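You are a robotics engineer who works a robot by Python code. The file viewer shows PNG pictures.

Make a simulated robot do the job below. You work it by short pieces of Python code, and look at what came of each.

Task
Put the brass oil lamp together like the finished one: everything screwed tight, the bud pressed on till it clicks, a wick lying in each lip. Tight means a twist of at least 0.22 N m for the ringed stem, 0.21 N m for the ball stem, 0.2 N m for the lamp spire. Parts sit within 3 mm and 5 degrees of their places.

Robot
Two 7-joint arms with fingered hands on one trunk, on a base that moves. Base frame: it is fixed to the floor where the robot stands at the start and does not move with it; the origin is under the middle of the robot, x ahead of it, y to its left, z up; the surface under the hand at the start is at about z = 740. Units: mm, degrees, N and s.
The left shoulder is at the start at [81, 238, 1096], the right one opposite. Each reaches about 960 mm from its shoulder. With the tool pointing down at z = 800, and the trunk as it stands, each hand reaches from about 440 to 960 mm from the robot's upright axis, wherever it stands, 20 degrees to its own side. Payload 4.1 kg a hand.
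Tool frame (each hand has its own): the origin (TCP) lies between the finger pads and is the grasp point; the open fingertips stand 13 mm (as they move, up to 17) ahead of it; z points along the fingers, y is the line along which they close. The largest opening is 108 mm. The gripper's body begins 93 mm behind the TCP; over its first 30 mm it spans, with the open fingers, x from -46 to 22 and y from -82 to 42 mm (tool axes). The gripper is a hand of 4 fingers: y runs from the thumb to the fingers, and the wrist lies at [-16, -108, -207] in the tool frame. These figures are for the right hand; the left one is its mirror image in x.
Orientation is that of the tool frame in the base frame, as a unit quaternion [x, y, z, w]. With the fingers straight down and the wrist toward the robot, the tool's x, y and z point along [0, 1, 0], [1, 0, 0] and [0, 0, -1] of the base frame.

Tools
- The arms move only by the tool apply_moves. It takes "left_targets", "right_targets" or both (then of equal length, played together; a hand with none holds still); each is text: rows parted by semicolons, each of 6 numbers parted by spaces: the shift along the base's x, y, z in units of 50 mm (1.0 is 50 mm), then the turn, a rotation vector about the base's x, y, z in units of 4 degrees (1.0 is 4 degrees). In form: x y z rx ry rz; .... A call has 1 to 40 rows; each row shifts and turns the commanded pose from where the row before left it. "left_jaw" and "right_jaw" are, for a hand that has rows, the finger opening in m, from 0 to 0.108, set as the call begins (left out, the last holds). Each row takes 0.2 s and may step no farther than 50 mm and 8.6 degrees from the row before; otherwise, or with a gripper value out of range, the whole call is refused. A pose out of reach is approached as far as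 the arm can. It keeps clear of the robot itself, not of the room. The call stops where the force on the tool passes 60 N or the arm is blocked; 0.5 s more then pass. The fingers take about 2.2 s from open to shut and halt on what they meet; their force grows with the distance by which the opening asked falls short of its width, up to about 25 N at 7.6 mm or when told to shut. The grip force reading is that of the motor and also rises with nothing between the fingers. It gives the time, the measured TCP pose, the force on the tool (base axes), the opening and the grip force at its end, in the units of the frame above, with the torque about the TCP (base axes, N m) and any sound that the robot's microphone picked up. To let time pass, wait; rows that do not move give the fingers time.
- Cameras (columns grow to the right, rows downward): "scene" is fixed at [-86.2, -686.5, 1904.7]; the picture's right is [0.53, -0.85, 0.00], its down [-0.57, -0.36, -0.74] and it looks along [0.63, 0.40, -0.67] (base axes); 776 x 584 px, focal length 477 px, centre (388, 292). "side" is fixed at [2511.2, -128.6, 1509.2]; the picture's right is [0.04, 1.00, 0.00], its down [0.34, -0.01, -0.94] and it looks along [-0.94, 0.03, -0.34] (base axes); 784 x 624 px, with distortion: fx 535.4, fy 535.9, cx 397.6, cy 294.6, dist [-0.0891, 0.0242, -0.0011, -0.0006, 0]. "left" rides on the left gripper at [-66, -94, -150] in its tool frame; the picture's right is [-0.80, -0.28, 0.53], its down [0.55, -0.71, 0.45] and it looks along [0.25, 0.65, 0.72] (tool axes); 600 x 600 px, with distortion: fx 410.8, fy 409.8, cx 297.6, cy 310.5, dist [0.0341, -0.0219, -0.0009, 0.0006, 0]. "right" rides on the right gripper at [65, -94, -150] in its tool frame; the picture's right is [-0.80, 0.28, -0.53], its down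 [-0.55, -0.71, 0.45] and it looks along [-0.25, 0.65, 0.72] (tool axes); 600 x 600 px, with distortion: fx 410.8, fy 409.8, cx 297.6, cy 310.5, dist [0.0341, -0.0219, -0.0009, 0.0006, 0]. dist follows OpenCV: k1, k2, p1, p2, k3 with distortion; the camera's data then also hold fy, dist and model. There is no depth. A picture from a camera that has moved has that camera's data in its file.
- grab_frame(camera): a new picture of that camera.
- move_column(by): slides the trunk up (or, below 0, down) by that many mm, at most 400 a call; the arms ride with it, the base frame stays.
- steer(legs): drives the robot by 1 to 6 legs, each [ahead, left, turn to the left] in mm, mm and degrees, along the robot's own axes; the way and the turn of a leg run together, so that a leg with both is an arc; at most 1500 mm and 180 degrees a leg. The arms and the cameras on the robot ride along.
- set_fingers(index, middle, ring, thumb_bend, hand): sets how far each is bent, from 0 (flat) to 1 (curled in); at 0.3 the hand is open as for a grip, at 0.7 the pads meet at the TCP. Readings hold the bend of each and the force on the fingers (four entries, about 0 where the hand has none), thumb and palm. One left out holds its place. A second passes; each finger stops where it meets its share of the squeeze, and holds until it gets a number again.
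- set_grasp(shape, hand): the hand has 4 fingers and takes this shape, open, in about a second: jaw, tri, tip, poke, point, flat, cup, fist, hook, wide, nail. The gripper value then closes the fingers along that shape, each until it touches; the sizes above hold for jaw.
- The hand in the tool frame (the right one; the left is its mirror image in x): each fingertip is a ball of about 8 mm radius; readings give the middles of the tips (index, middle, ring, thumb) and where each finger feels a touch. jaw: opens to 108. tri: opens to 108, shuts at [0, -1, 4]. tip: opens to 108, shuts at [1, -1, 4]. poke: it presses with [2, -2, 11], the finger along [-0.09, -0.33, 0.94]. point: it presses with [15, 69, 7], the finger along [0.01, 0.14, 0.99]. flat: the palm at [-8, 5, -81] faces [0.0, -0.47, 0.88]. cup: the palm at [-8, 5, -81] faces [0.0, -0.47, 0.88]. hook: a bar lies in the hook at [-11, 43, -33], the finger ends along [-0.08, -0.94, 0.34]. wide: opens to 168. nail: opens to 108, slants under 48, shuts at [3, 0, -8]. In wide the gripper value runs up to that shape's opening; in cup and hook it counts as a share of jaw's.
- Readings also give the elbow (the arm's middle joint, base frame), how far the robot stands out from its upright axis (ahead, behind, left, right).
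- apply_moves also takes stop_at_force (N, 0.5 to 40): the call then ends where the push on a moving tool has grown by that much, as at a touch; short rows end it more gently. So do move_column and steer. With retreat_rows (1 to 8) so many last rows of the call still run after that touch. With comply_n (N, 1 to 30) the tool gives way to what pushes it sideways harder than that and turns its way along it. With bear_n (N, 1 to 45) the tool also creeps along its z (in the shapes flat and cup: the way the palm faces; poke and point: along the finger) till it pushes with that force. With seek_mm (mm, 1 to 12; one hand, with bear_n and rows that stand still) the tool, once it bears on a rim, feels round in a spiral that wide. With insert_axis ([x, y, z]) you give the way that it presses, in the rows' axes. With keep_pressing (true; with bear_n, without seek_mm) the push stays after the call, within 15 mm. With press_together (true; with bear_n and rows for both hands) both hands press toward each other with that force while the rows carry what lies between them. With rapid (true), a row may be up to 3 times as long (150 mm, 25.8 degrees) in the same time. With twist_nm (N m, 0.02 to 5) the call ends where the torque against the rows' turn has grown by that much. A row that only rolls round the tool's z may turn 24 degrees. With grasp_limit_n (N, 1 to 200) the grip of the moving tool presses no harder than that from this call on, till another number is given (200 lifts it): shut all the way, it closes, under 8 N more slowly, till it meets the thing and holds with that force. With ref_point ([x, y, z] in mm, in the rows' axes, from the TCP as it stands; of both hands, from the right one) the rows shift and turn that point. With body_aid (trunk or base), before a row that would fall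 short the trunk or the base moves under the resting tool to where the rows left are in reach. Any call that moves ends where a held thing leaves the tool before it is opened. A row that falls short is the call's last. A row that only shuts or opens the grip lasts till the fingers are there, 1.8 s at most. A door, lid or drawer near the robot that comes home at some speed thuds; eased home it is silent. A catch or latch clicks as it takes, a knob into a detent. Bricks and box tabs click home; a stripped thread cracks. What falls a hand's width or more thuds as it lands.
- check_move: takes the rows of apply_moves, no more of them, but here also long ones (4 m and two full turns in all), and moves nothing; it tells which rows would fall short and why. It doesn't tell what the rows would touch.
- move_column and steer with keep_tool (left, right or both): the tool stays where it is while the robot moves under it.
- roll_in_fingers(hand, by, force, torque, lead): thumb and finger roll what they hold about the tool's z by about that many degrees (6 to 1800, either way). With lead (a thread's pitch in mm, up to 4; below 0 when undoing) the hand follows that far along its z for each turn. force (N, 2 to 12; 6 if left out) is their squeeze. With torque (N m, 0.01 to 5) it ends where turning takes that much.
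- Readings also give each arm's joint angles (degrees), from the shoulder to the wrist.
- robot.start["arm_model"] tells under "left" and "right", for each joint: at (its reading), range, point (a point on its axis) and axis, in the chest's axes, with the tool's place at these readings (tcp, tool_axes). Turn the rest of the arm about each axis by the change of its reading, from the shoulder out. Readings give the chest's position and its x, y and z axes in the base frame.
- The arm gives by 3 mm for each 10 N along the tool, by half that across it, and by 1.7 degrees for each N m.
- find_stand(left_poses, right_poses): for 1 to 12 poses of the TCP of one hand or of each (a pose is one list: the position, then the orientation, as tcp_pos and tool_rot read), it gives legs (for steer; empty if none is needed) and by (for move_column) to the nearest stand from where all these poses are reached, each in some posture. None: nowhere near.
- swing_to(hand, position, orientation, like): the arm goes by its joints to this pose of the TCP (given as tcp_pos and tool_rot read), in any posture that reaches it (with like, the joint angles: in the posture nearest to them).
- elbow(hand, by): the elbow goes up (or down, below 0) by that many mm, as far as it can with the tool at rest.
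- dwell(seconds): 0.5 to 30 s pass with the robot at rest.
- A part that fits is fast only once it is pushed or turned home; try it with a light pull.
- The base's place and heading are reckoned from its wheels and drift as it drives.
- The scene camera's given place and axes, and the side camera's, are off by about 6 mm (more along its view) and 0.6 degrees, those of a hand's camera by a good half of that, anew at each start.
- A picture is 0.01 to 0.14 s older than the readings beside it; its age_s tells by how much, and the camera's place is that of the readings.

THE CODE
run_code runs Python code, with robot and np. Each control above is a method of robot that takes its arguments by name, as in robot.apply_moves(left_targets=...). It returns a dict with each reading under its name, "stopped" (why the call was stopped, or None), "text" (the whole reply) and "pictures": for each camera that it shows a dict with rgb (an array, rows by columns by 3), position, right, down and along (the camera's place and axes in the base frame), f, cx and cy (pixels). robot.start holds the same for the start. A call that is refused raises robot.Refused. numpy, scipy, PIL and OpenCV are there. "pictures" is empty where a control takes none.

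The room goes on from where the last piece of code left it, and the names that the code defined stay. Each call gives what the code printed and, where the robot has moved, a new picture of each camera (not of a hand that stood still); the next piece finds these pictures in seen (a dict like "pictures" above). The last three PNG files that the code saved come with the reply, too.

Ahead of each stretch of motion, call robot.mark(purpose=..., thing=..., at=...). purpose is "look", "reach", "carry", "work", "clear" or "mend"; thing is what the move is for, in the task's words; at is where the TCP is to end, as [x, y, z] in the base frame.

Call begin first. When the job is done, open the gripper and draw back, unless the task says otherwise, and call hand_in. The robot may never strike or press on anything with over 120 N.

Request:
begin()

```text
The code runs in /workdir/runs/start0.
clock: 0.0
left_tcp_pos: [550.8, 388.6, 992.4]
left_tool_rot: [0.707, 0.707, 0.0, -0.001]
left_contact_force: [0.0, 0.4, 0.7]
left_torque: [-0.01, -0.01, -0.02]
left_finger_gap: 107.4
left_grasp_force: 0.0
left_shape: jaw
left_bend: [0.3, 0.3, 0.3, 0.3]
left_finger forces: [0.0, 0.0, 0.0, 0.1, 0.0, 0.0]
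left_fingertips: [[-9.0, 61.9, 3.9], [10.3, 62.2, 3.7], [28.6, 61.8, -0.5], [7.2, -60.8, 1.5]]
left_joint angles: [29.2, 69.5, -2.3, 132.0, 64.6, -97.2, 47.4]
left_elbow: [220.4, 583.3, 1005.4]
right_tcp_pos: [553.7, -90.5, 976.1]
right_tool_rot: [0.707, 0.707, -0.001, 0.0]
right_contact_force: [0.4, 1.5, -0.7]
right_torque: [0.0, -0.02, 0.03]
right_finger_gap: 107.5
right_grasp_force: 0.1
right_shape: jaw
right_bend: [0.3, 0.3, 0.3, 0.3]
right_finger forces: [0.0, 0.0, 0.0, 0.0, 0.0, 0.0]
right_fingertips: [[9.0, 61.4, 4.4], [-10.2, 61.7, 4.0], [-28.2, 61.9, 0.2], [-6.9, -61.1, 1.9]]
right_joint angles: [82.2, 53.3, -55.6, 116.6, -115.9, 95.0, -104.1]
right_elbow: [414.9, -439.1, 1145.8]
trunk travel left (down, up): [-600.0, 340.0]
robot x, y, heading: [1.9, 2.2, 0.1]
stands out: [636.0, 289.0, 668.0, 508.0]
chest position: [4.6, 0.7, 1093.7]
chest axes: [[1.0, 0.0, -0.0038], [0.0, 1.0, -0.001], [0.0038, 0.001, 1.0]]
at 0 s; pictures: scene, right, left, side
```

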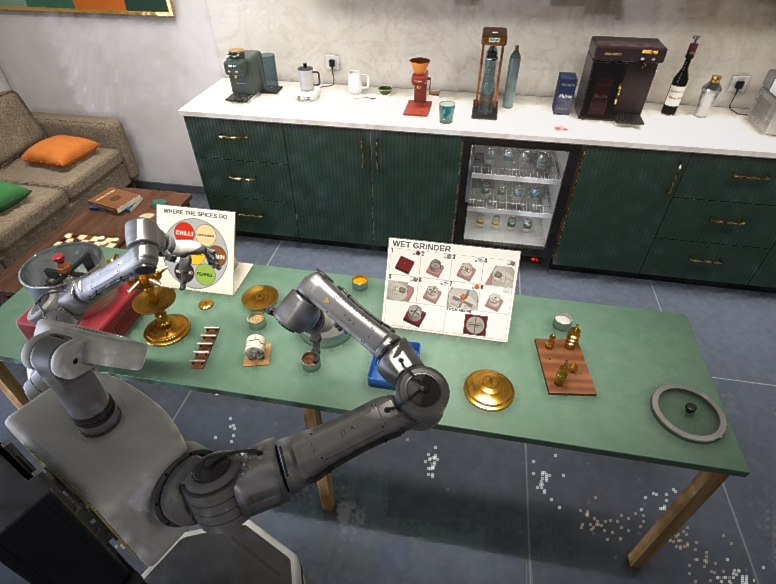

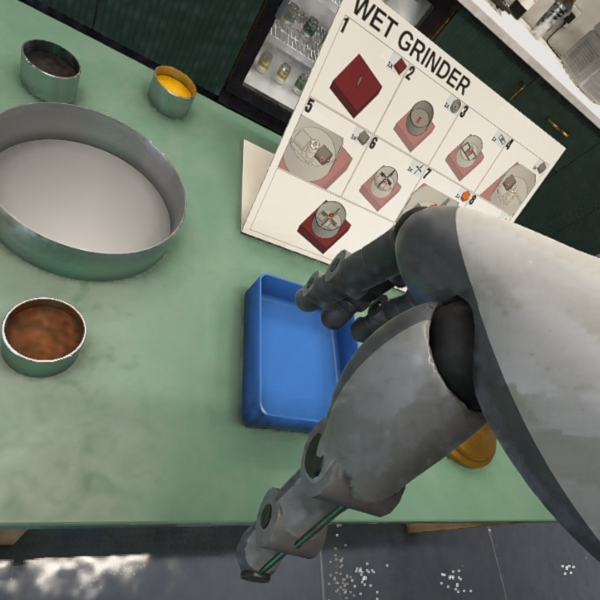

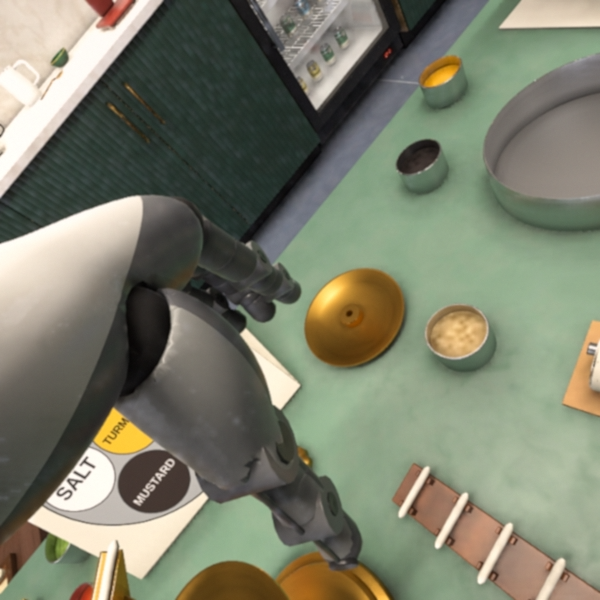

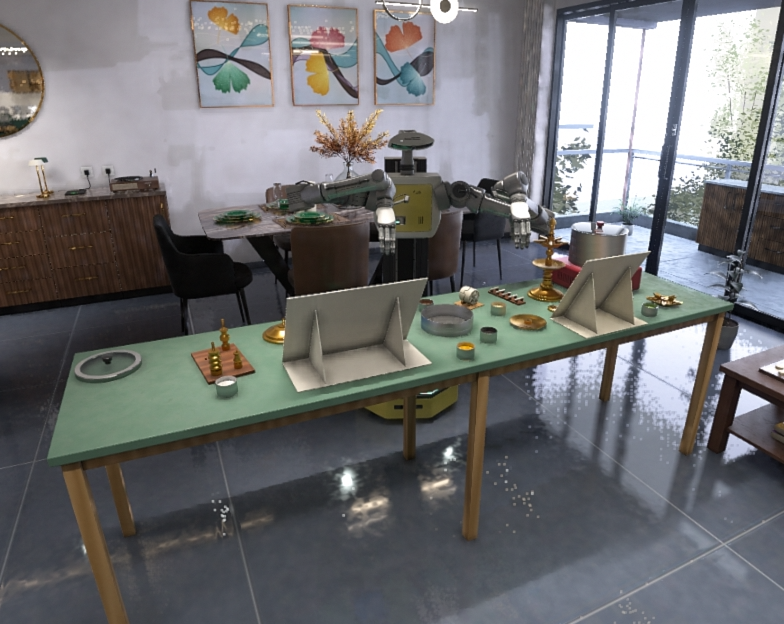

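```python
import numpy as np, cv2
from PIL import Image
S=robot.start
print(S.keys())
P=S['pictures']
for k,v in P.items():
    print(k,{a:(b if a!='rgb' else b.shape) for a,b in v.items()})
def crop(p,x0,y0,x1,y1,s,name):
    im=Image.fromarray(np.asarray(p['rgb']).astype('uint8')).crop((x0,y0,x1,y1)).resize((int((x1-x0)*s),int((y1-y0)*s)),Image.BICUBIC)
    im.save(name); return im
crop(P['scene'],100,200,320,400,5,'a.png')
crop(P['scene'],440,290,640,430,5,'b.png')
crop(P['side'],470,190,720,350,5,'c.png')
print(S['arm_model'])
```

```text
dict_keys(['stopped', 'text', 'clock', 'left_tcp_pos', 'left_tool_rot', 'left_contact_force', 'left_torque', 'left_finger_gap', 'left_grasp_force', 'left_shape', 'left_bend', 'left_finger forces', 'left_fingertips', 'left_joint angles', 'left_elbow', 'right_tcp_pos', 'right_tool_rot', 'right_contact_force', 'right_torque', 'right_finger_gap', 'right_grasp_force', 'right_shape', 'right_bend', 'right_finger forces', 'right_fingertips', 'right_joint angles', 'right_elbow', 'trunk travel left (down, up)', 'robot x, y, heading', 'stands out', 'chest position', 'chest axes', 'pictures', 'arm_model'])
scene {'position': array([ -86.2, -686.5, 1904.7]), 'right': array([ 0.5323, -0.8465,  0.    ]), 'down': array([-0.5652, -0.3554, -0.7445]), 'along': array([ 0.6302,  0.3963, -0.6677]), 'f': 477.3, 'cx': 388.0, 'cy': 292.0, 'age_s': 0.047, 'rgb': (584, 776, 3)}
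right {'position': array([ 461.1,  -25.6, 1126.8]), 'right': array([ 0.2839, -0.7967,  0.5334]), 'down': array([-0.7056, -0.5503, -0.4464]), 'along': array([ 0.6492, -0.2496, -0.7185]), 'f': 410.8, 'cx': 297.6, 'cy': 310.5, 'fy': 409.8, 'dist': array([ 0.0341, -0.0219, -0.0009,  0.0006,  0.    ]), 'model': 'radial', 'age_s': 0.047, 'rgb': (600, 600, 3)}
left {'position': array([ 457.9,  324.1, 1143.5]), 'right': array([-0.2834, -0.7989, -0.5306]), 'down': array([-0.707 ,  0.5478, -0.4473]), 'along': array([ 0.648 ,  0.2484, -0.72  ]), 'f': 410.8, 'cx': 297.6, 'cy': 310.5, 'fy': 409.8, 'dist': array([ 0.0341, -0.0219, -0.0009,  0.0006,  0.    ]), 'model': 'radial', 'age_s': 0.024, 'rgb': (600, 600, 3)}
side {'position': array([2511.2, -128.6, 1509.2]), 'right': array([0.0364, 0.9993, 0.    ]), 'down': array([ 0.3432, -0.0125, -0.9392]), 'along': array([-0.9386,  0.0342, -0.3434]), 'f': 535.4, 'cx': 397.6, 'cy': 294.6, 'fy': 535.9, 'dist': array([-0.0891,  0.0242, -0.0011, -0.0006,  0.    ]), 'model': 'radial', 'age_s': 0.095, 'rgb': (624, 784, 3)}
{'left': {'at': [29.21, 69.47, -2.31, 132.02, 64.56, -97.25, 47.4], 'range': [[-66.0, 170.0], [-23.0, 147.0], [-147.0, 147.0], [2.0, 144.0], [-164.0, 164.0], [-115.0, 115.0], [-172.0, 172.0]], 'point': [[65.9, 164.6, 0.7], [76.5, 237.3, 3.5], [110.9, 342.3, -28.0], [219.1, 582.1, -87.9], [293.2, 523.0, -31.6], [434.1, 403.2, 111.4], [467.5, 403.2, 67.7]], 'axis': [[0.0011, -0.955, -0.2965], [0.8711, -0.1447, 0.4693], [-0.2996, -0.9138, 0.2744], [0.3537, -0.3735, -0.8576], [-0.4577, 0.7304, -0.5069], [-0.5847, -0.6768, -0.4473], [-0.6067, -0.0012, 0.7949]], 'slides': [False, False, False, False, False, False, False], 'tcp': [543.6, 387.3, -94.9], 'tool_axes': [[-0.0006, 1.0, 0.001], [1.0, 0.0006, 0.0061], [0.0061, 0.001, -1.0]]},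 'right': {'at': [82.21, 53.32, -55.56, 116.63, -115.91, 94.97, -104.08], 'range': [[-66.0, 170.0], [-23.0, 147.0], [-147.0, 147.0], [2.0, 144.0], [-164.0, 164.0], [-115.0, 115.0], [-172.0, 172.0]], 'point': [[65.9, -166.8, 0.4], [87.4, -234.8, 18.4], [179.3, -303.2, 26.6], [411.2, -438.2, 54.7], [456.4, -341.9, 83.6], [437.6, -109.1, 93.8], [471.0, -109.1, 50.1]], 'axis': [[-0.0011, -0.9556, 0.2946], [-0.132, -0.2918, -0.9473], [0.8, -0.5957, 0.072], [-0.2222, -0.1826, 0.9578], [0.1397, 0.9662, 0.2166], [-0.7708, 0.2434, -0.5887], [0.6071, 0.0007, -0.7946]], 'slides': [False, False, False, False, False, False, False], 'tcp': [547.2, -92.7, -112.4], 'tool_axes': [[-0.0003, 1.0, 0.0007], [1.0, 0.0003, 0.0066], [0.0066, 0.0007, -1.0]]}}
at 0 s; pictures: a.png, b.png, c.png
```

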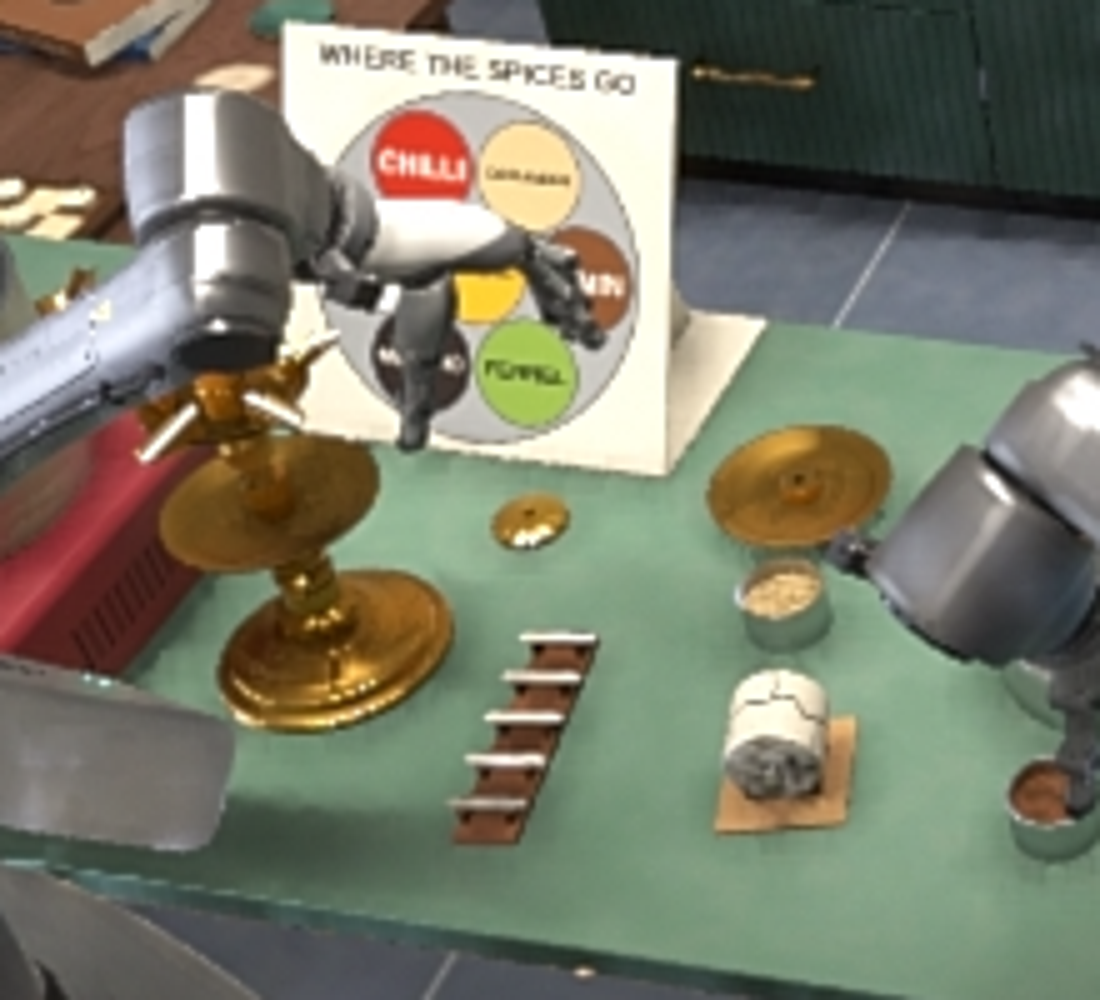

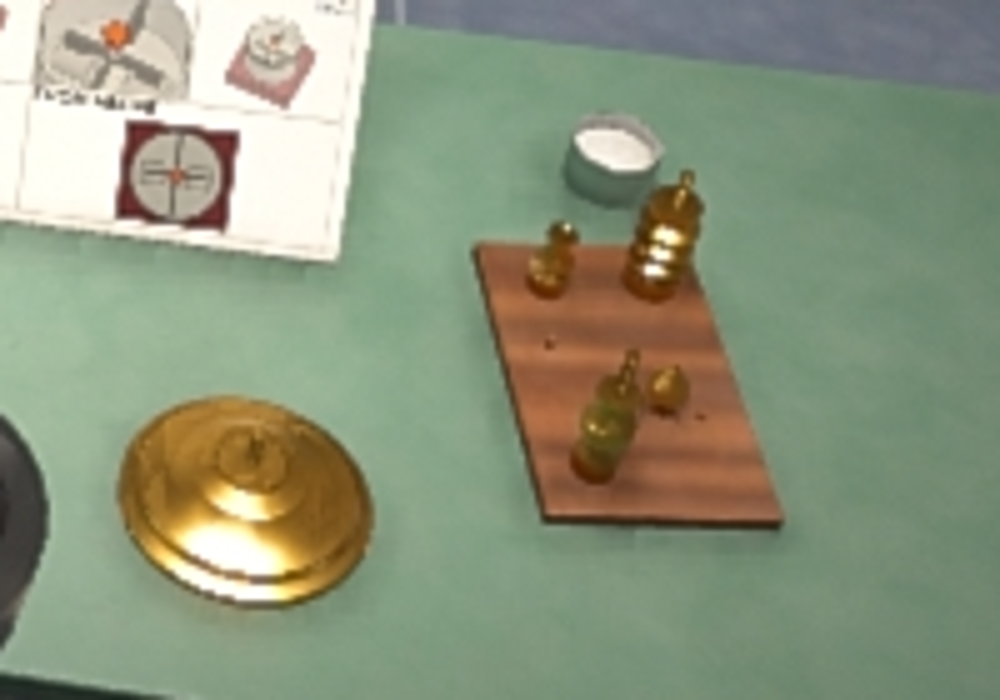

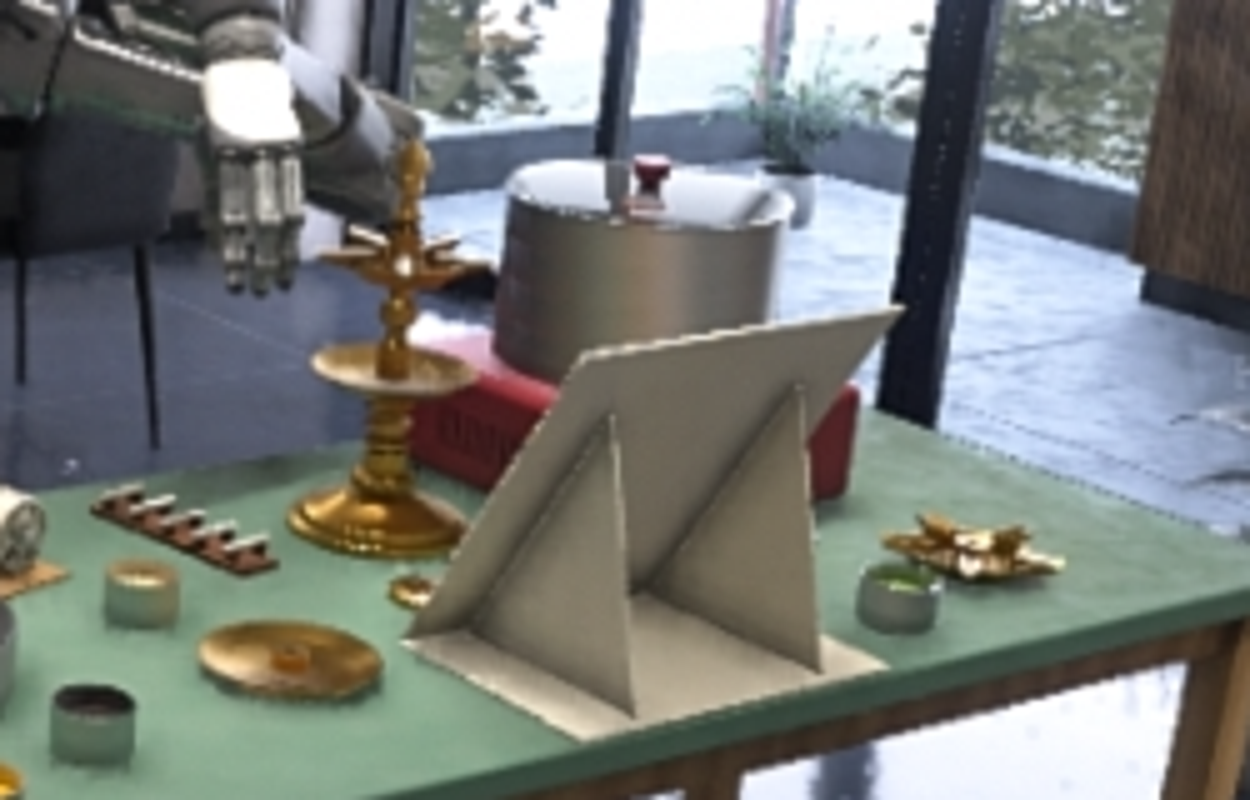

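```python
from scipy.spatial.transform import Rotation as R
def getpic(cam):
    r=robot.grab_frame(camera=cam)
    return r['pictures'][cam] if 'pictures' in r else r
def avg(cam,n=6):
    ps=[getpic(cam) for i in range(n)]
    p=dict(ps[-1]); p['rgb']=np.mean([np.asarray(q['rgb'],float) for q in ps],0).round().clip(0,255).astype('uint8'); return p
def Kd(p):
    K=np.array([[p['f'],0,p['cx']],[0,p.get('fy',p['f']),p['cy']],[0,0,1.]])
    d=np.array(p.get('dist',np.zeros(5)),float); return K,d
def Rc(p):
    M=np.array([p['right'],p['down'],p['along']],float)
    u,s,vt=np.linalg.svd(M); return u@vt
def ray(p,u,v):
    K,d=Kd(p); x=cv2.undistortPoints(np.array([[[u,v]]],float),K,d)[0,0]
    r=Rc(p).T@np.array([x[0],x[1],1]); return np.array(p['position'],float),r/np.linalg.norm(r)
def onz(p,u,v,z):
    o,r=ray(p,u,v); return o+r*(z-o[2])/r[2]
def proj(p,X):
    K,d=Kd(p); X=np.atleast_2d(np.array(X,float)); Y=(X-np.array(p['position']))@Rc(p).T
    return cv2.projectPoints(Y.reshape(-1,1,3),np.zeros(3),np.zeros(3),K,d)[0].reshape(-1,2)
def tri(*obs):
    A=np.zeros((3,3));b=np.zeros(3);rs=[]
    for p,u,v in obs:
        o,r=ray(p,u,v);M=np.eye(3)-np.outer(r,r);A+=M;b+=M@o;rs.append((o,M))
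    X=np.linalg.solve(A,b); return X,[round(float(np.linalg.norm(M@(X-o))),1) for o,M in rs]
np.set_printoptions(precision=1,suppress=True,linewidth=160)
sc0=avg('scene',8); sd0=avg('side',8); l0=avg('left',4); r0=avg('right',4)
crop(sd0,500,200,590,320,10,'a.png')
crop(sd0,170,300,310,410,8,'b.png')
crop(sc0,520,310,610,405,11,'c.png')
```

```text
at 0 s; pictures: a.png, b.png, c.png
```

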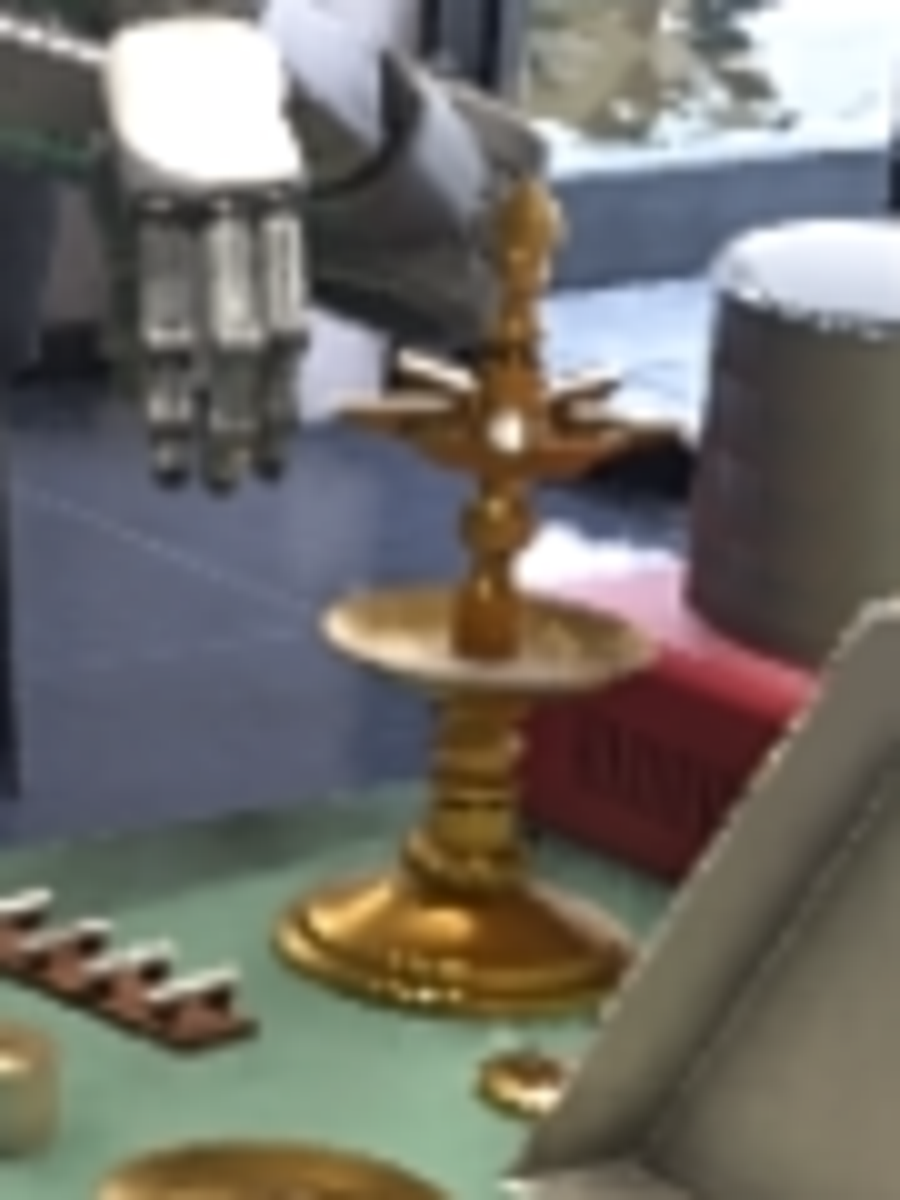

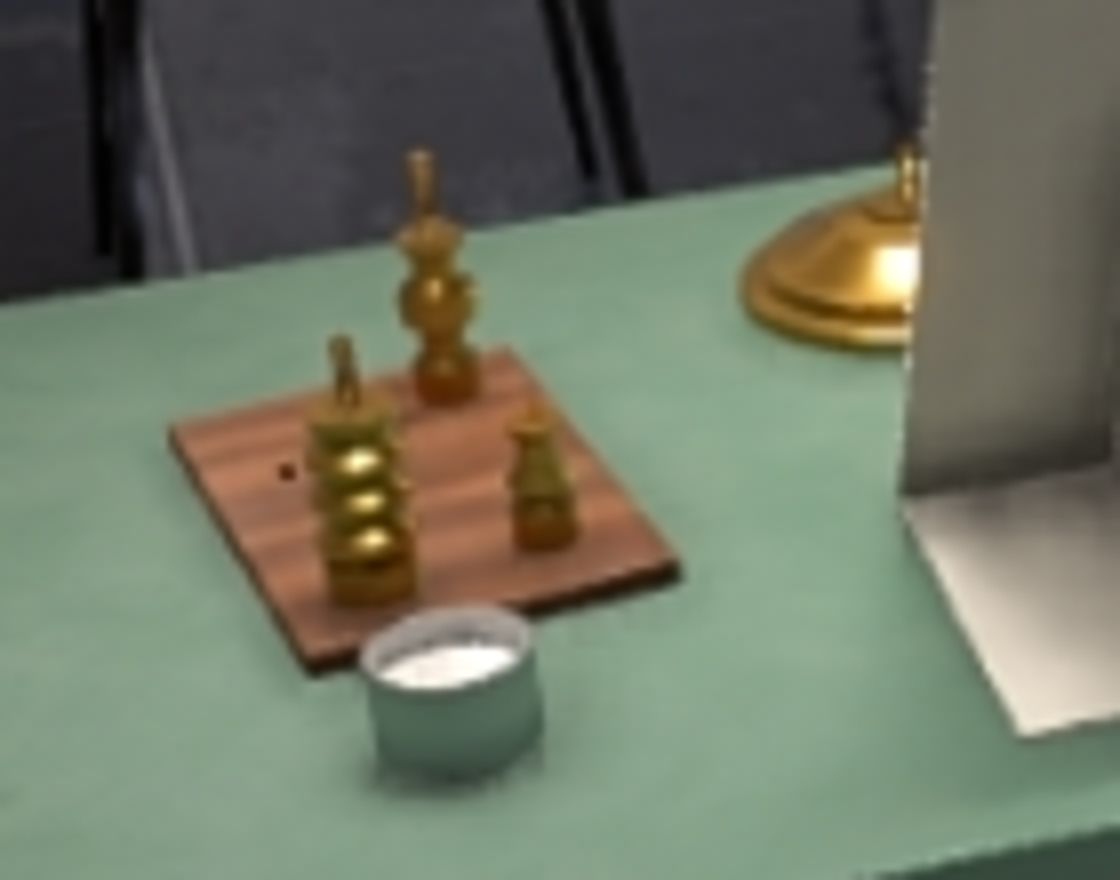

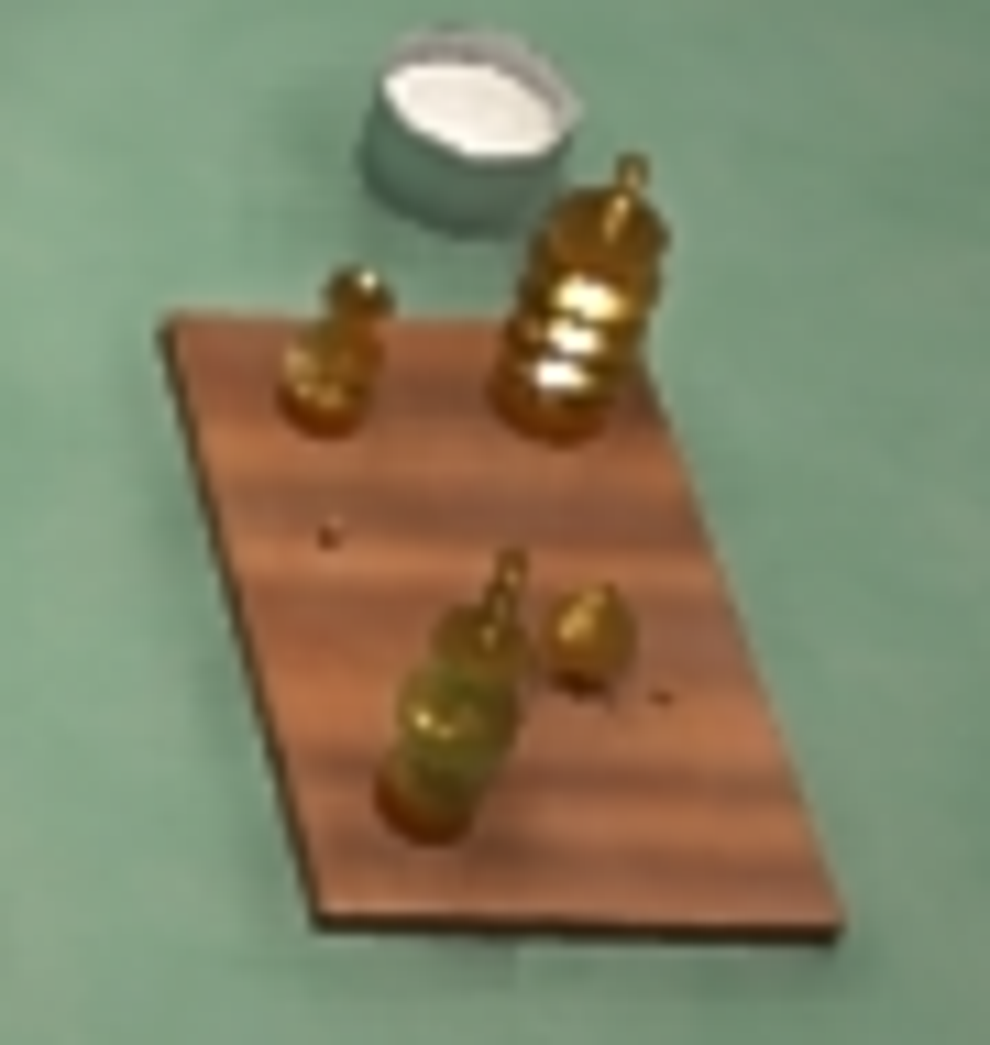

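```python
crop(sc0,120,255,225,355,10,'a.png')
crop(sc0,455,360,525,420,14,'b.png')
crop(l0,150,230,600,600,2.4,'c.png')
pts={'foot':(489,390,750),'collar':(206,304,745),'dish':(260,297,752),'lamp':(167,330,745),'wick0':(212,328,752),'wick4':(198,361,752),'ring':(570.5,346,748),'ball':(558.5,383,748),'spire':(549.5,347,748),'bud':(573.5,371,750),'salt':(562,326,740)}
for k,(u,v,z) in pts.items(): print(k,onz(sc0,u,v,z))
print('bowl',onz(sd0,664,301,755),'fennel',onz(sd0,650,313,740))
for nm,(u,v) in {'t1':(749,472),'t2':(686,314),'t3':(0,360)}.items(): print(nm,onz(sc0,u,v,740))
for nm,(u,v) in {'t1':(51,459),'t2':(73,354),'t3':(733,305),'t4':(640,270)}.items(): print(nm,onz(sd0,u,v,740))
```

```text
foot [ 795.9 -483.6  750. ]
collar [611.6 513.4 745. ]
dish [735.6 370.9 752. ]
lamp [454.2 525.9 745. ]
wick0 [536.9 399.1 752. ]
wick4 [414.3 327.4 752. ]
ring [1098.1 -636.6  748. ]
ball [ 931.9 -649.2  748. ]
spire [1057.8 -580.7  748. ]
bud [ 999.4 -674.1  750. ]
salt [1180.8 -585.7  740. ]
bowl [ 566.5 1023.8  755. ] fennel [654.5 922.7 740. ]
t1 [  920.4 -1150.7   740. ]
t2 [1467.6 -933.1  740. ]
t3 [ 89.9 869.7 740. ]
t1 [1493.6 -897.9  740. ]
t2 [  940.  -1138.6   740. ]
t3 [ 585.9 1318.3  740. ]
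t4 [ 104.5 1144.1  740. ]
at 0 s; pictures: a.png, b.png, c.png
```

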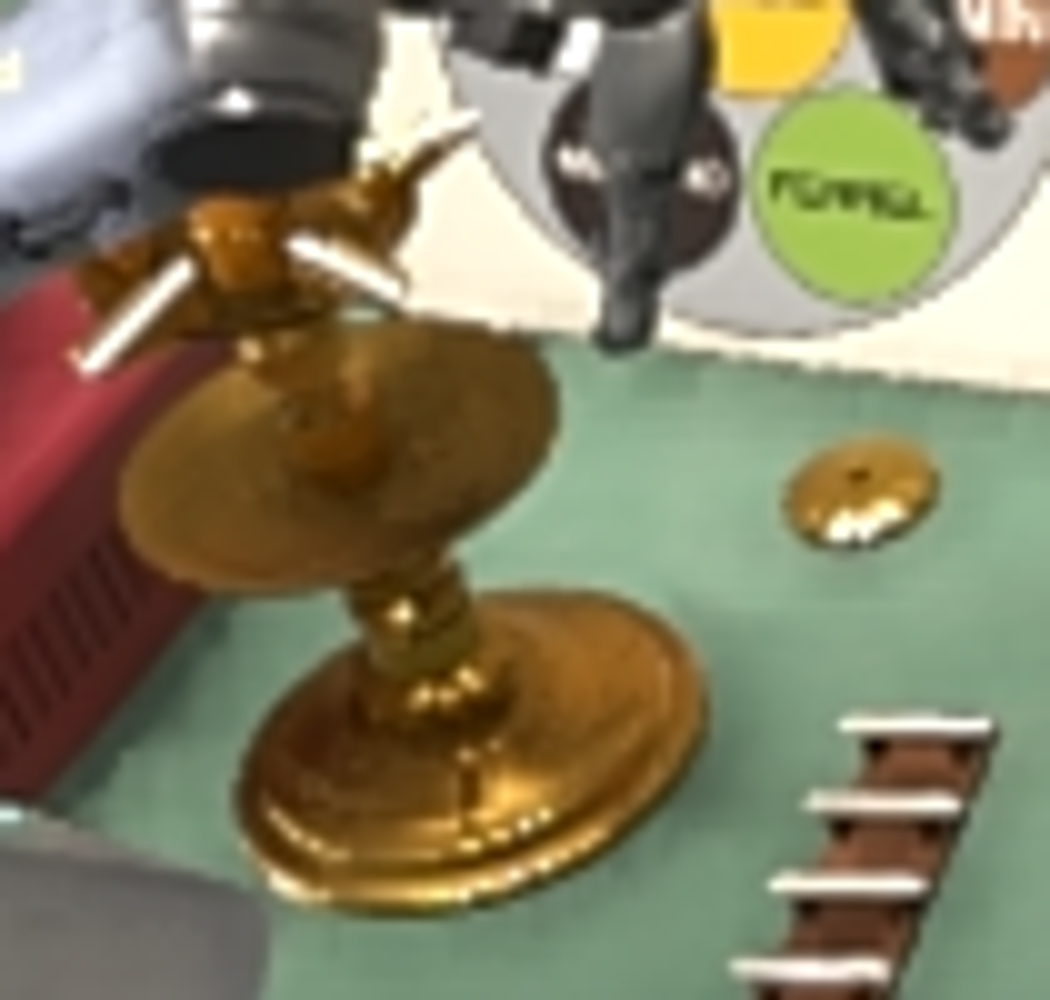

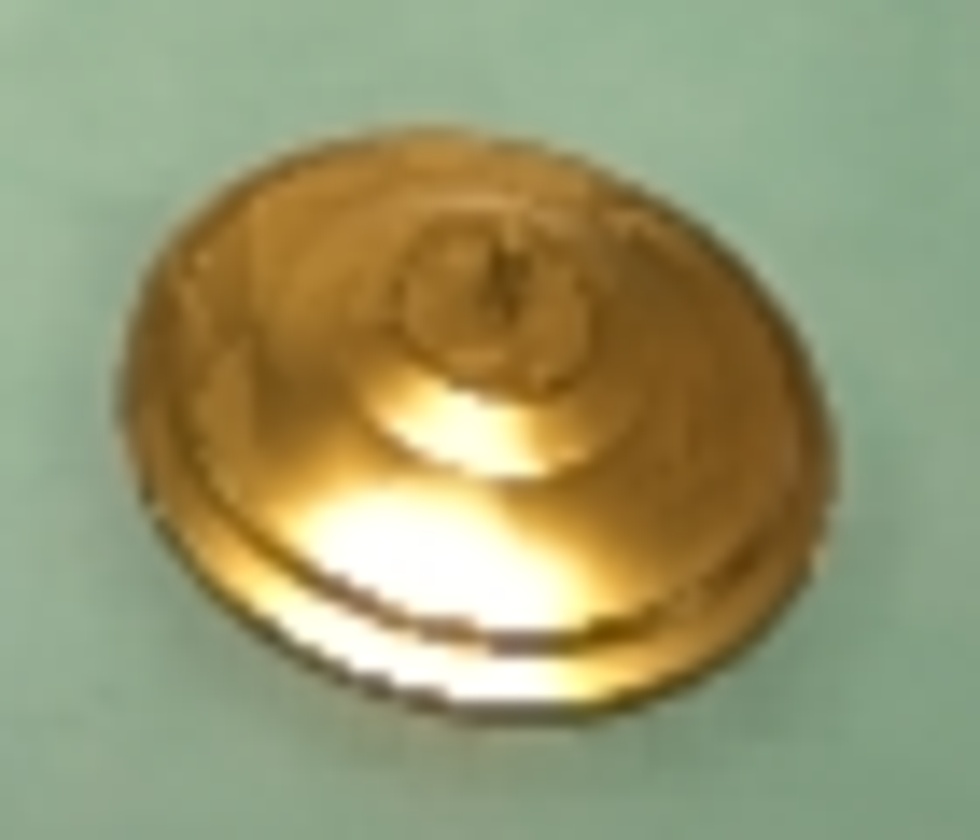

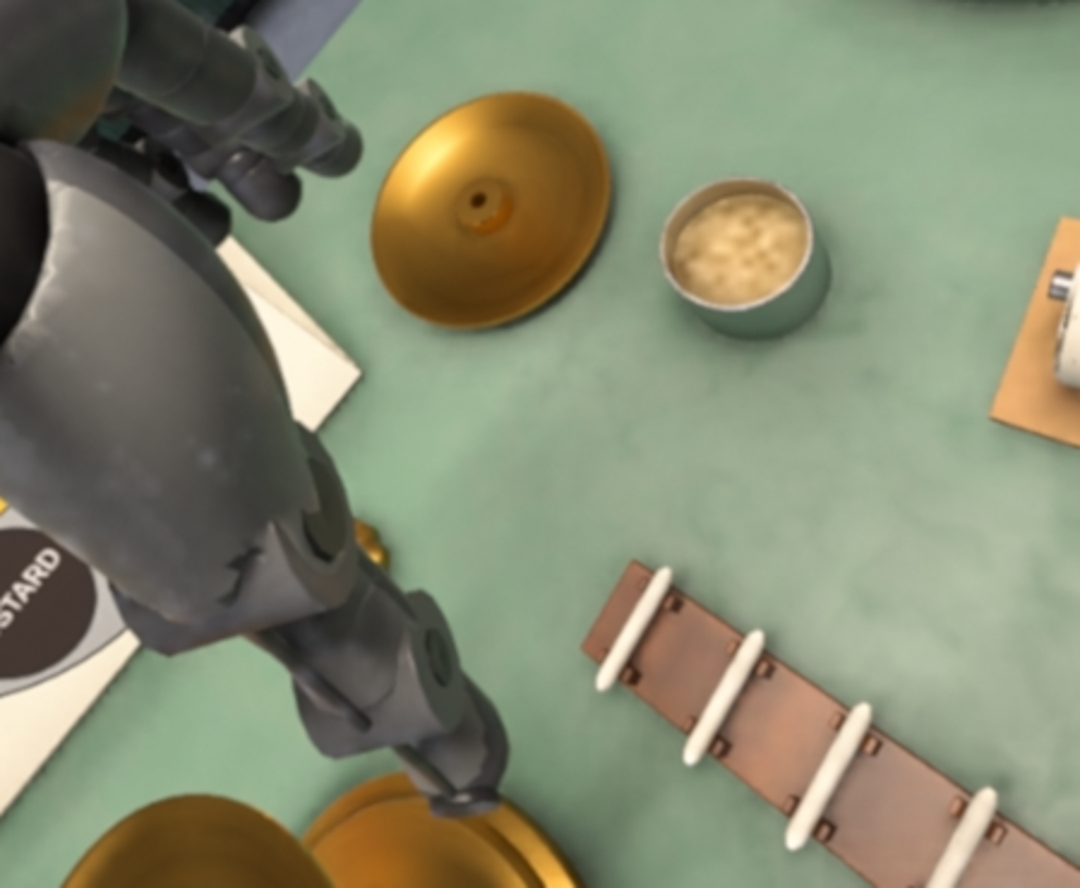

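```python
def cp(x0,y0,s,u,v): return (x0+u/s-0.5,y0+v/s-0.5)
# finished lamp heights from the side camera, on the vertical plane through its axis
def onaxis(p,u,v,xy):
    o,r=ray(p,u,v); t=((np.array(xy)-o[:2])@r[:2])/(r[:2]@r[:2]); return o+r*t
for nm,(u,v) in {'top':(530,180),'budbot':(520,280),'spire sh':(515,370),'tipsL':(335,412),'tipsR':(685,425),'bowlbot':(500,475),'ball':(497,520),'dishL':(322,622),'dishR':(655,650),'collar':(468,860),'footL':(275,935)}.items():
    print(nm,onaxis(sd0,*cp(500,200,10,u,v),(454,526)))
print('dish centre',tri((sc0,*cp(120,255,10,338,455)),(sd0,*cp(500,200,10,488,636))))
print('loose dish',tri((sc0,259.5,296),(l0,349.5,313.5),(sd0,527.7,320.5)))
print('ring top',tri((sc0,*cp(520,310,11,632,165)),(sd0,*cp(170,300,8,341,340))))
print('ring sh',tri((sc0,*cp(520,310,11,610,232)),(sd0,*cp(170,300,8,350,410))))
print('ball top',tri((sc0,*cp(520,310,11,513,560)),(sd0,*cp(170,300,8,419,152))))
print('ball sh',tri((sc0,*cp(520,310,11,485,642)),(sd0,*cp(170,300,8,428,228))))
print('spire top',tri((sc0,*cp(520,310,11,365,275)),(sd0,*cp(170,300,8,530,402))))
print('stud top',tri((sc0,*cp(455,360,14,508,235)),(sd0,*cp(170,300,8,905,148))))
print('sign1',tri((sc0,388,238),(sd0,428,278)),tri((sc0,521,252),(sd0,286,297)),onz(sc0,383,326,742),onz(sc0,510,342,742))
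print('sign2',tri((sc0,235,211),(sd0,586,260)),tri((sc0,156,204),(sd0,650,251)),onz(sc0,233,294,742))
print('leg',onz(sc0,328,509,0),onz(sc0,634,566,0),onz(sd0,410,458,0),onz(sd0,470,540,0),onz(sd0,606,399,0))
print('foot edge',[onz(sc0,*cp(455,360,14,u,v),744) for u,v in [(118,390),(838,470),(430,128),(530,722)]])
print('collar edge',[onz(sc0,*cp(120,255,10,u,v),745) for u,v in [(783,505),(940,478),(870,436),(850,550)]])
print('dish edge',[onz(l0,*cp(150,230,2.4,u,v),754) for u,v in [(372,235),(611,185),(520,92),(465,329)]])
print('wick',[onz(l0,*cp(150,230,2.4,u,v),754) for u,v in [(667,567),(600,691),(758,631),(688,765),(864,703),(792,849)]])
```

```text
top [ 464.6  557.7 1075.6]
budbot [ 464.6  557.5 1035.4]
spire sh [465.  558.8 998.8]
tipsL [444.1 493.1 976.6]
tipsR [489.6 622.  982.3]
bowlbot [464.4 557.  955.4]
ball [464.6 557.5 936.8]
dishL [444.6 495.  888.6]
dishR [488.8 619.9 889. ]
collar [465.1 559.1 792.1]
footL [442.5 487.4 752.1]
dish centre (array([461. , 551.5, 877.3]), [12.6, 12.6])
loose dish (array([751.9, 398. , 750.9]), [16.0, 6.1, 12.3])
ring top (array([1089.2, -625.5,  849.5]), [7.2, 7.2])
ring sh (array([1090.3, -625.8,  821.7]), [7.6, 7.6])
ball top (array([ 924.6, -640.2,  855.2]), [6.8, 6.8])
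ball sh (array([ 924.9, -640.6,  822.2]), [7.1, 7.1])
spire top (array([1053.7, -570.3,  806.2]), [8.0, 8.0])
stud top (array([ 802. , -470.2,  802.5]), [7.8, 7.8])
sign1 (array([997.4,   6.6, 999.7]), [12.9, 12.9]) (array([1141.5, -392.9, 1003.9]), [10.6, 10.6]) [856.6 -73.7 742. ] [1016.3 -464.   742. ]
sign2 (array([ 849.8,  548.2, 1003.6]), [13.7, 13.7]) (array([ 736. ,  829.3, 1000.5]), [14.0, 14.0]) [702.4 474.4 742. ]
leg [493.7 -40.7   0. ] [  922.8 -1111.      0. ] [525.6  -0.3   0. ] [1021.4  192.4    0. ] [  72.9 1089.8    0. ]
foot edge [array([ 768.1, -413. ,  744. ]), array([ 830. , -550.2,  744. ]), array([ 869.1, -440.5,  744. ]), array([ 737.5, -519.8,  744. ])]
collar edge [array([592.6, 533.9, 745. ]), array([631.9, 497.6, 745. ]), array([634. , 535.7, 745. ]), array([589.4, 496.2, 745. ])]
dish edge [array([777.9, 458.3, 754. ]), array([723.4, 340.8, 754. ]), array([802.6, 353.9, 754. ]), array([698.9, 432.9, 754. ])]
wick [array([566. , 399.4, 754. ]), array([539.1, 442.4, 754. ]), array([534.4, 381.4, 754. ]), array([507.6, 424.2, 754. ]), array([503.2, 362.9, 754. ]), array([476.3, 405.3, 754. ])]
at 0 s; pictures: none, as the robot has not moved
```

```python
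def tipsW(r,h):
    return np.array(r[h+'_tcp_pos'])+R.from_quat(r[h+'_tool_rot']).apply(np.array(r[h+'_fingertips']))
from PIL import ImageDraw
def over(p,x0,y0,x1,y1,s,name=None,pts=(),lines=(),rad=None,grid=0,gamma=1.0):
    a=np.asarray(p['rgb']).astype('uint8')
    if gamma!=1: a=(255*(a/255.)**gamma).astype('uint8')
    im=Image.fromarray(a).crop((x0,y0,x1,y1)).resize((int((x1-x0)*s),int((y1-y0)*s)),Image.BICUBIC)
    d=ImageDraw.Draw(im)
    T=lambda q:((q[0]-x0+0.5)*s,(q[1]-y0+0.5)*s)
    if grid:
        for u in range((x0//grid+1)*grid,x1,grid):
            d.line([(T((u,0))[0],0),(T((u,0))[0],8)],fill=(255,255,0)); d.text((T((u,0))[0]+2,8),str(u),fill=(255,255,0))
        for v in range((y0//grid+1)*grid,y1,grid):
            d.line([(0,T((0,v))[1]),(8,T((0,v))[1])],fill=(255,255,0)); d.text((10,T((0,v))[1]-5),str(v),fill=(255,255,0))
    for X in pts:
        q=T(proj(p,X)[0]); d.line([q[0]-3,q[1],q[0]+3,q[1]],fill=(255,0,0)); d.line([q[0],q[1]-3,q[0],q[1]+3],fill=(255,0,0))
        if rad:
            rr=rad*p['f']/((np.array(X)-p['position'])@p['along'])*s; d.ellipse([q[0]-rr,q[1]-rr,q[0]+rr,q[1]+rr],outline=(255,0,0))
    cols=[(0,255,255),(255,0,255),(0,255,0),(255,60,60),(80,120,255)]
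    for i,L in enumerate(lines):
        for q in proj(p,L):
            q=T(q); d.ellipse([q[0]-0.8,q[1]-0.8,q[0]+0.8,q[1]+0.8],fill=cols[i%5])
    if name: im.save(name)
    return im
def hcat(ims,name):
    W=sum(i.width for i in ims);H=max(i.height for i in ims);o=Image.new('RGB',(W,H));x=0
    for i in ims:o.paste(i,(x,0));x+=i.width
    o.save(name)
TL=tipsW(S,'left');TR=tipsW(S,'right')
hcat([over(sc0,170,240,230,300,10,pts=TL,rad=8,grid=10),over(sc0,295,325,355,385,10,pts=TR,rad=8,grid=10)],'a.png')
hcat([over(sd0,495,205,545,265,11,pts=TL,rad=8,grid=10),over(sd0,365,210,415,270,11,pts=TR,rad=8,grid=10)],'b.png')
hcat([over(l0,200,240,400,600,3,pts=TL,rad=8,grid=20),over(r0,200,240,400,600,3,pts=TR,rad=8,grid=20)],'c.png')
```

```text
at 0 s; pictures: a.png, b.png, c.png
```

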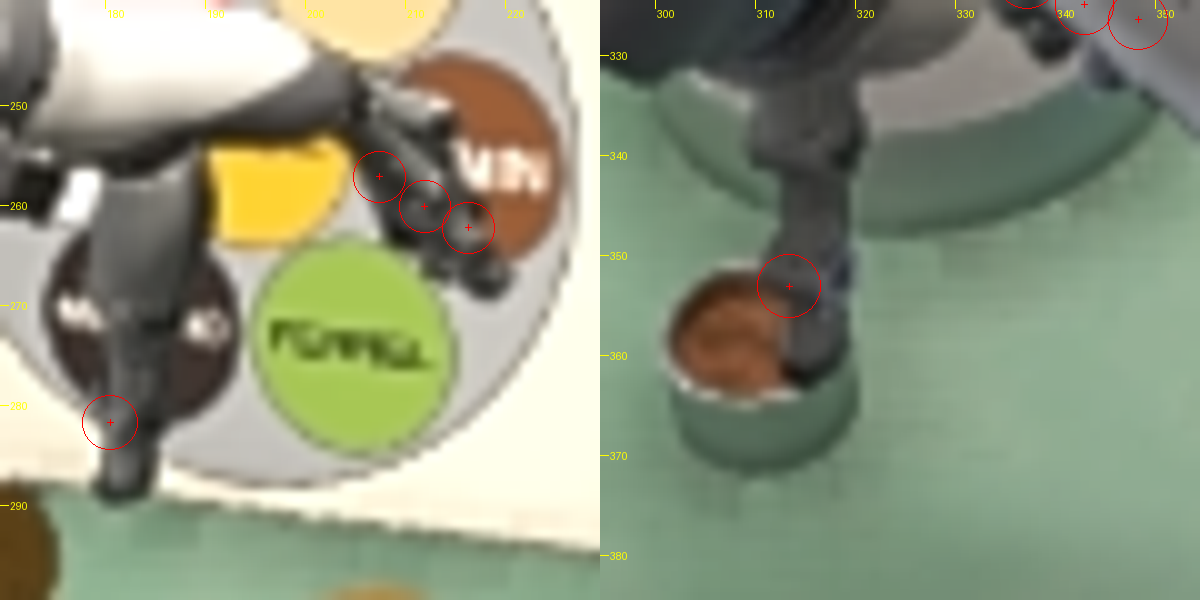

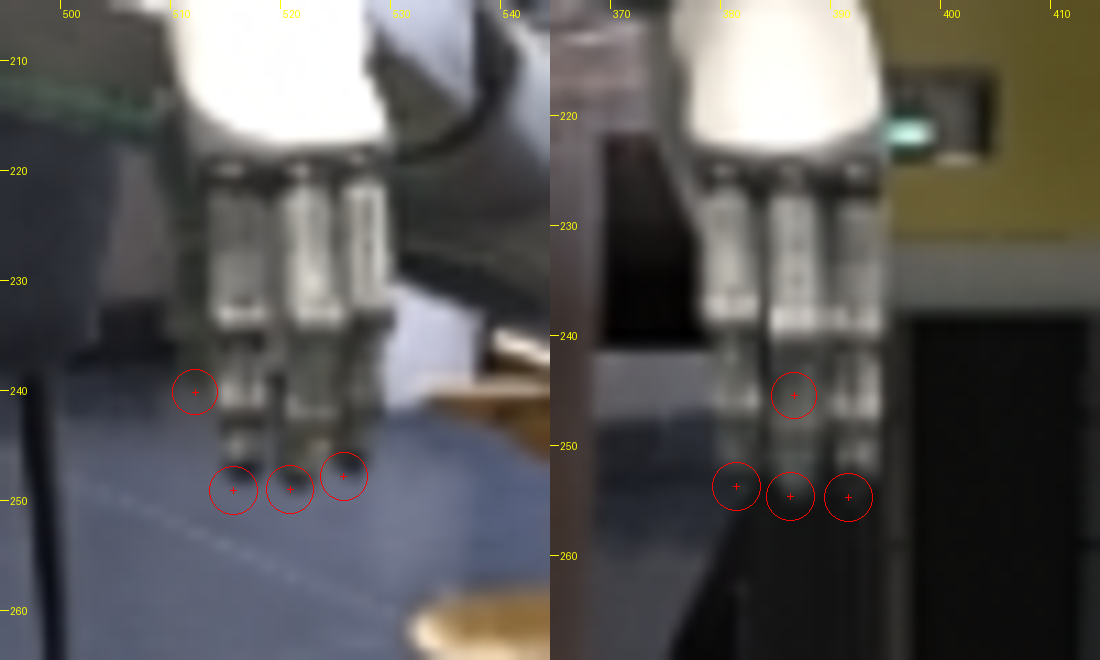

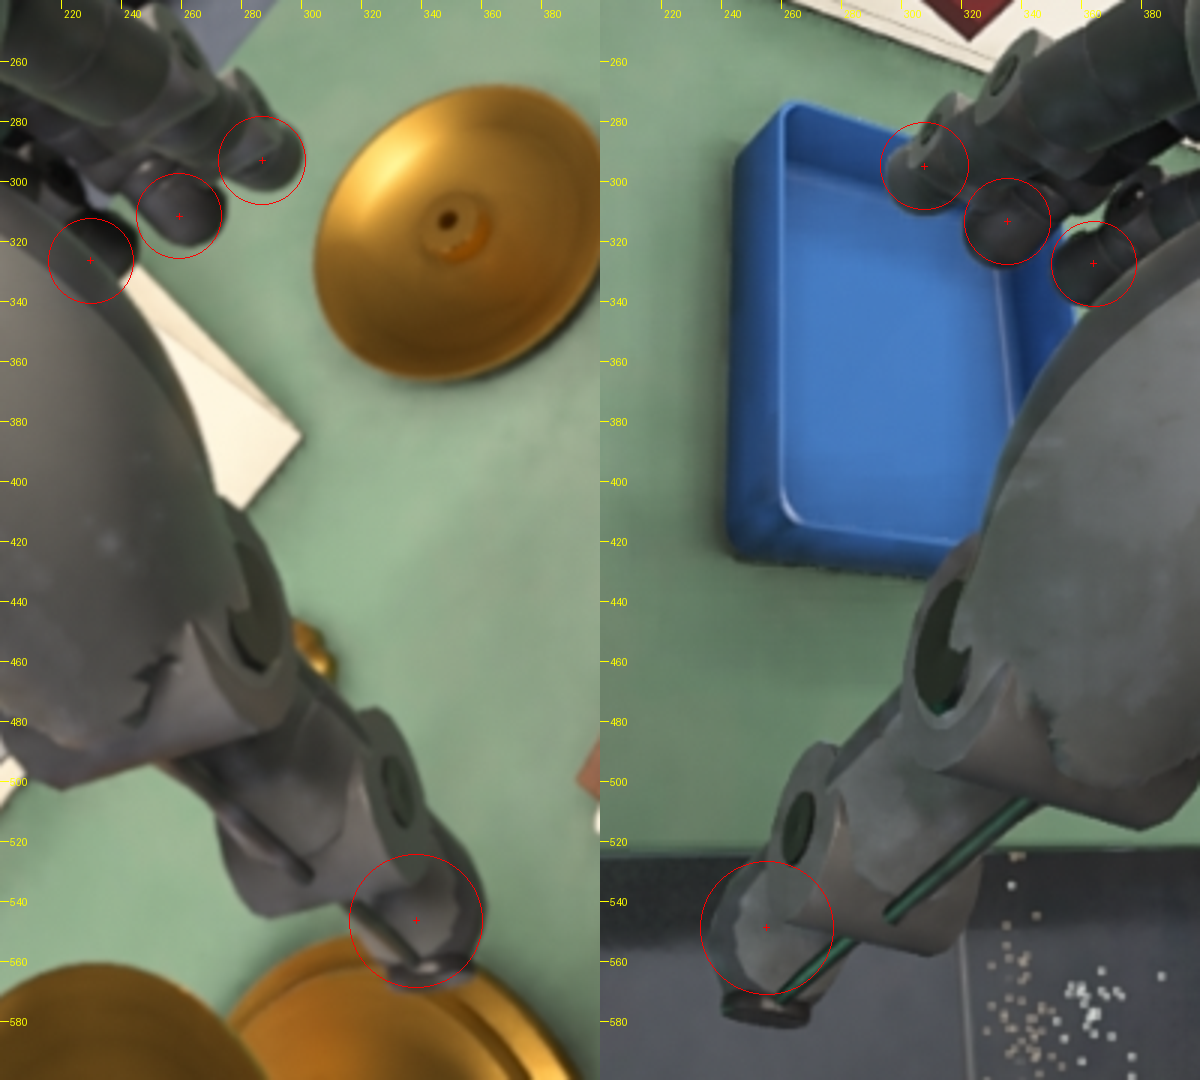

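```python
over(sc0,180,250,420,400,5.5,'a.png',grid=10)
over(sd0,400,270,600,380,6.5,'b.png',grid=10)
hcat([over(l0,380,30,600,400,2.8,grid=20),over(r0,0,20,270,390,2.8,grid=20)],'c.png')
```

```text
at 0 s; pictures: a.png, b.png, c.png
```

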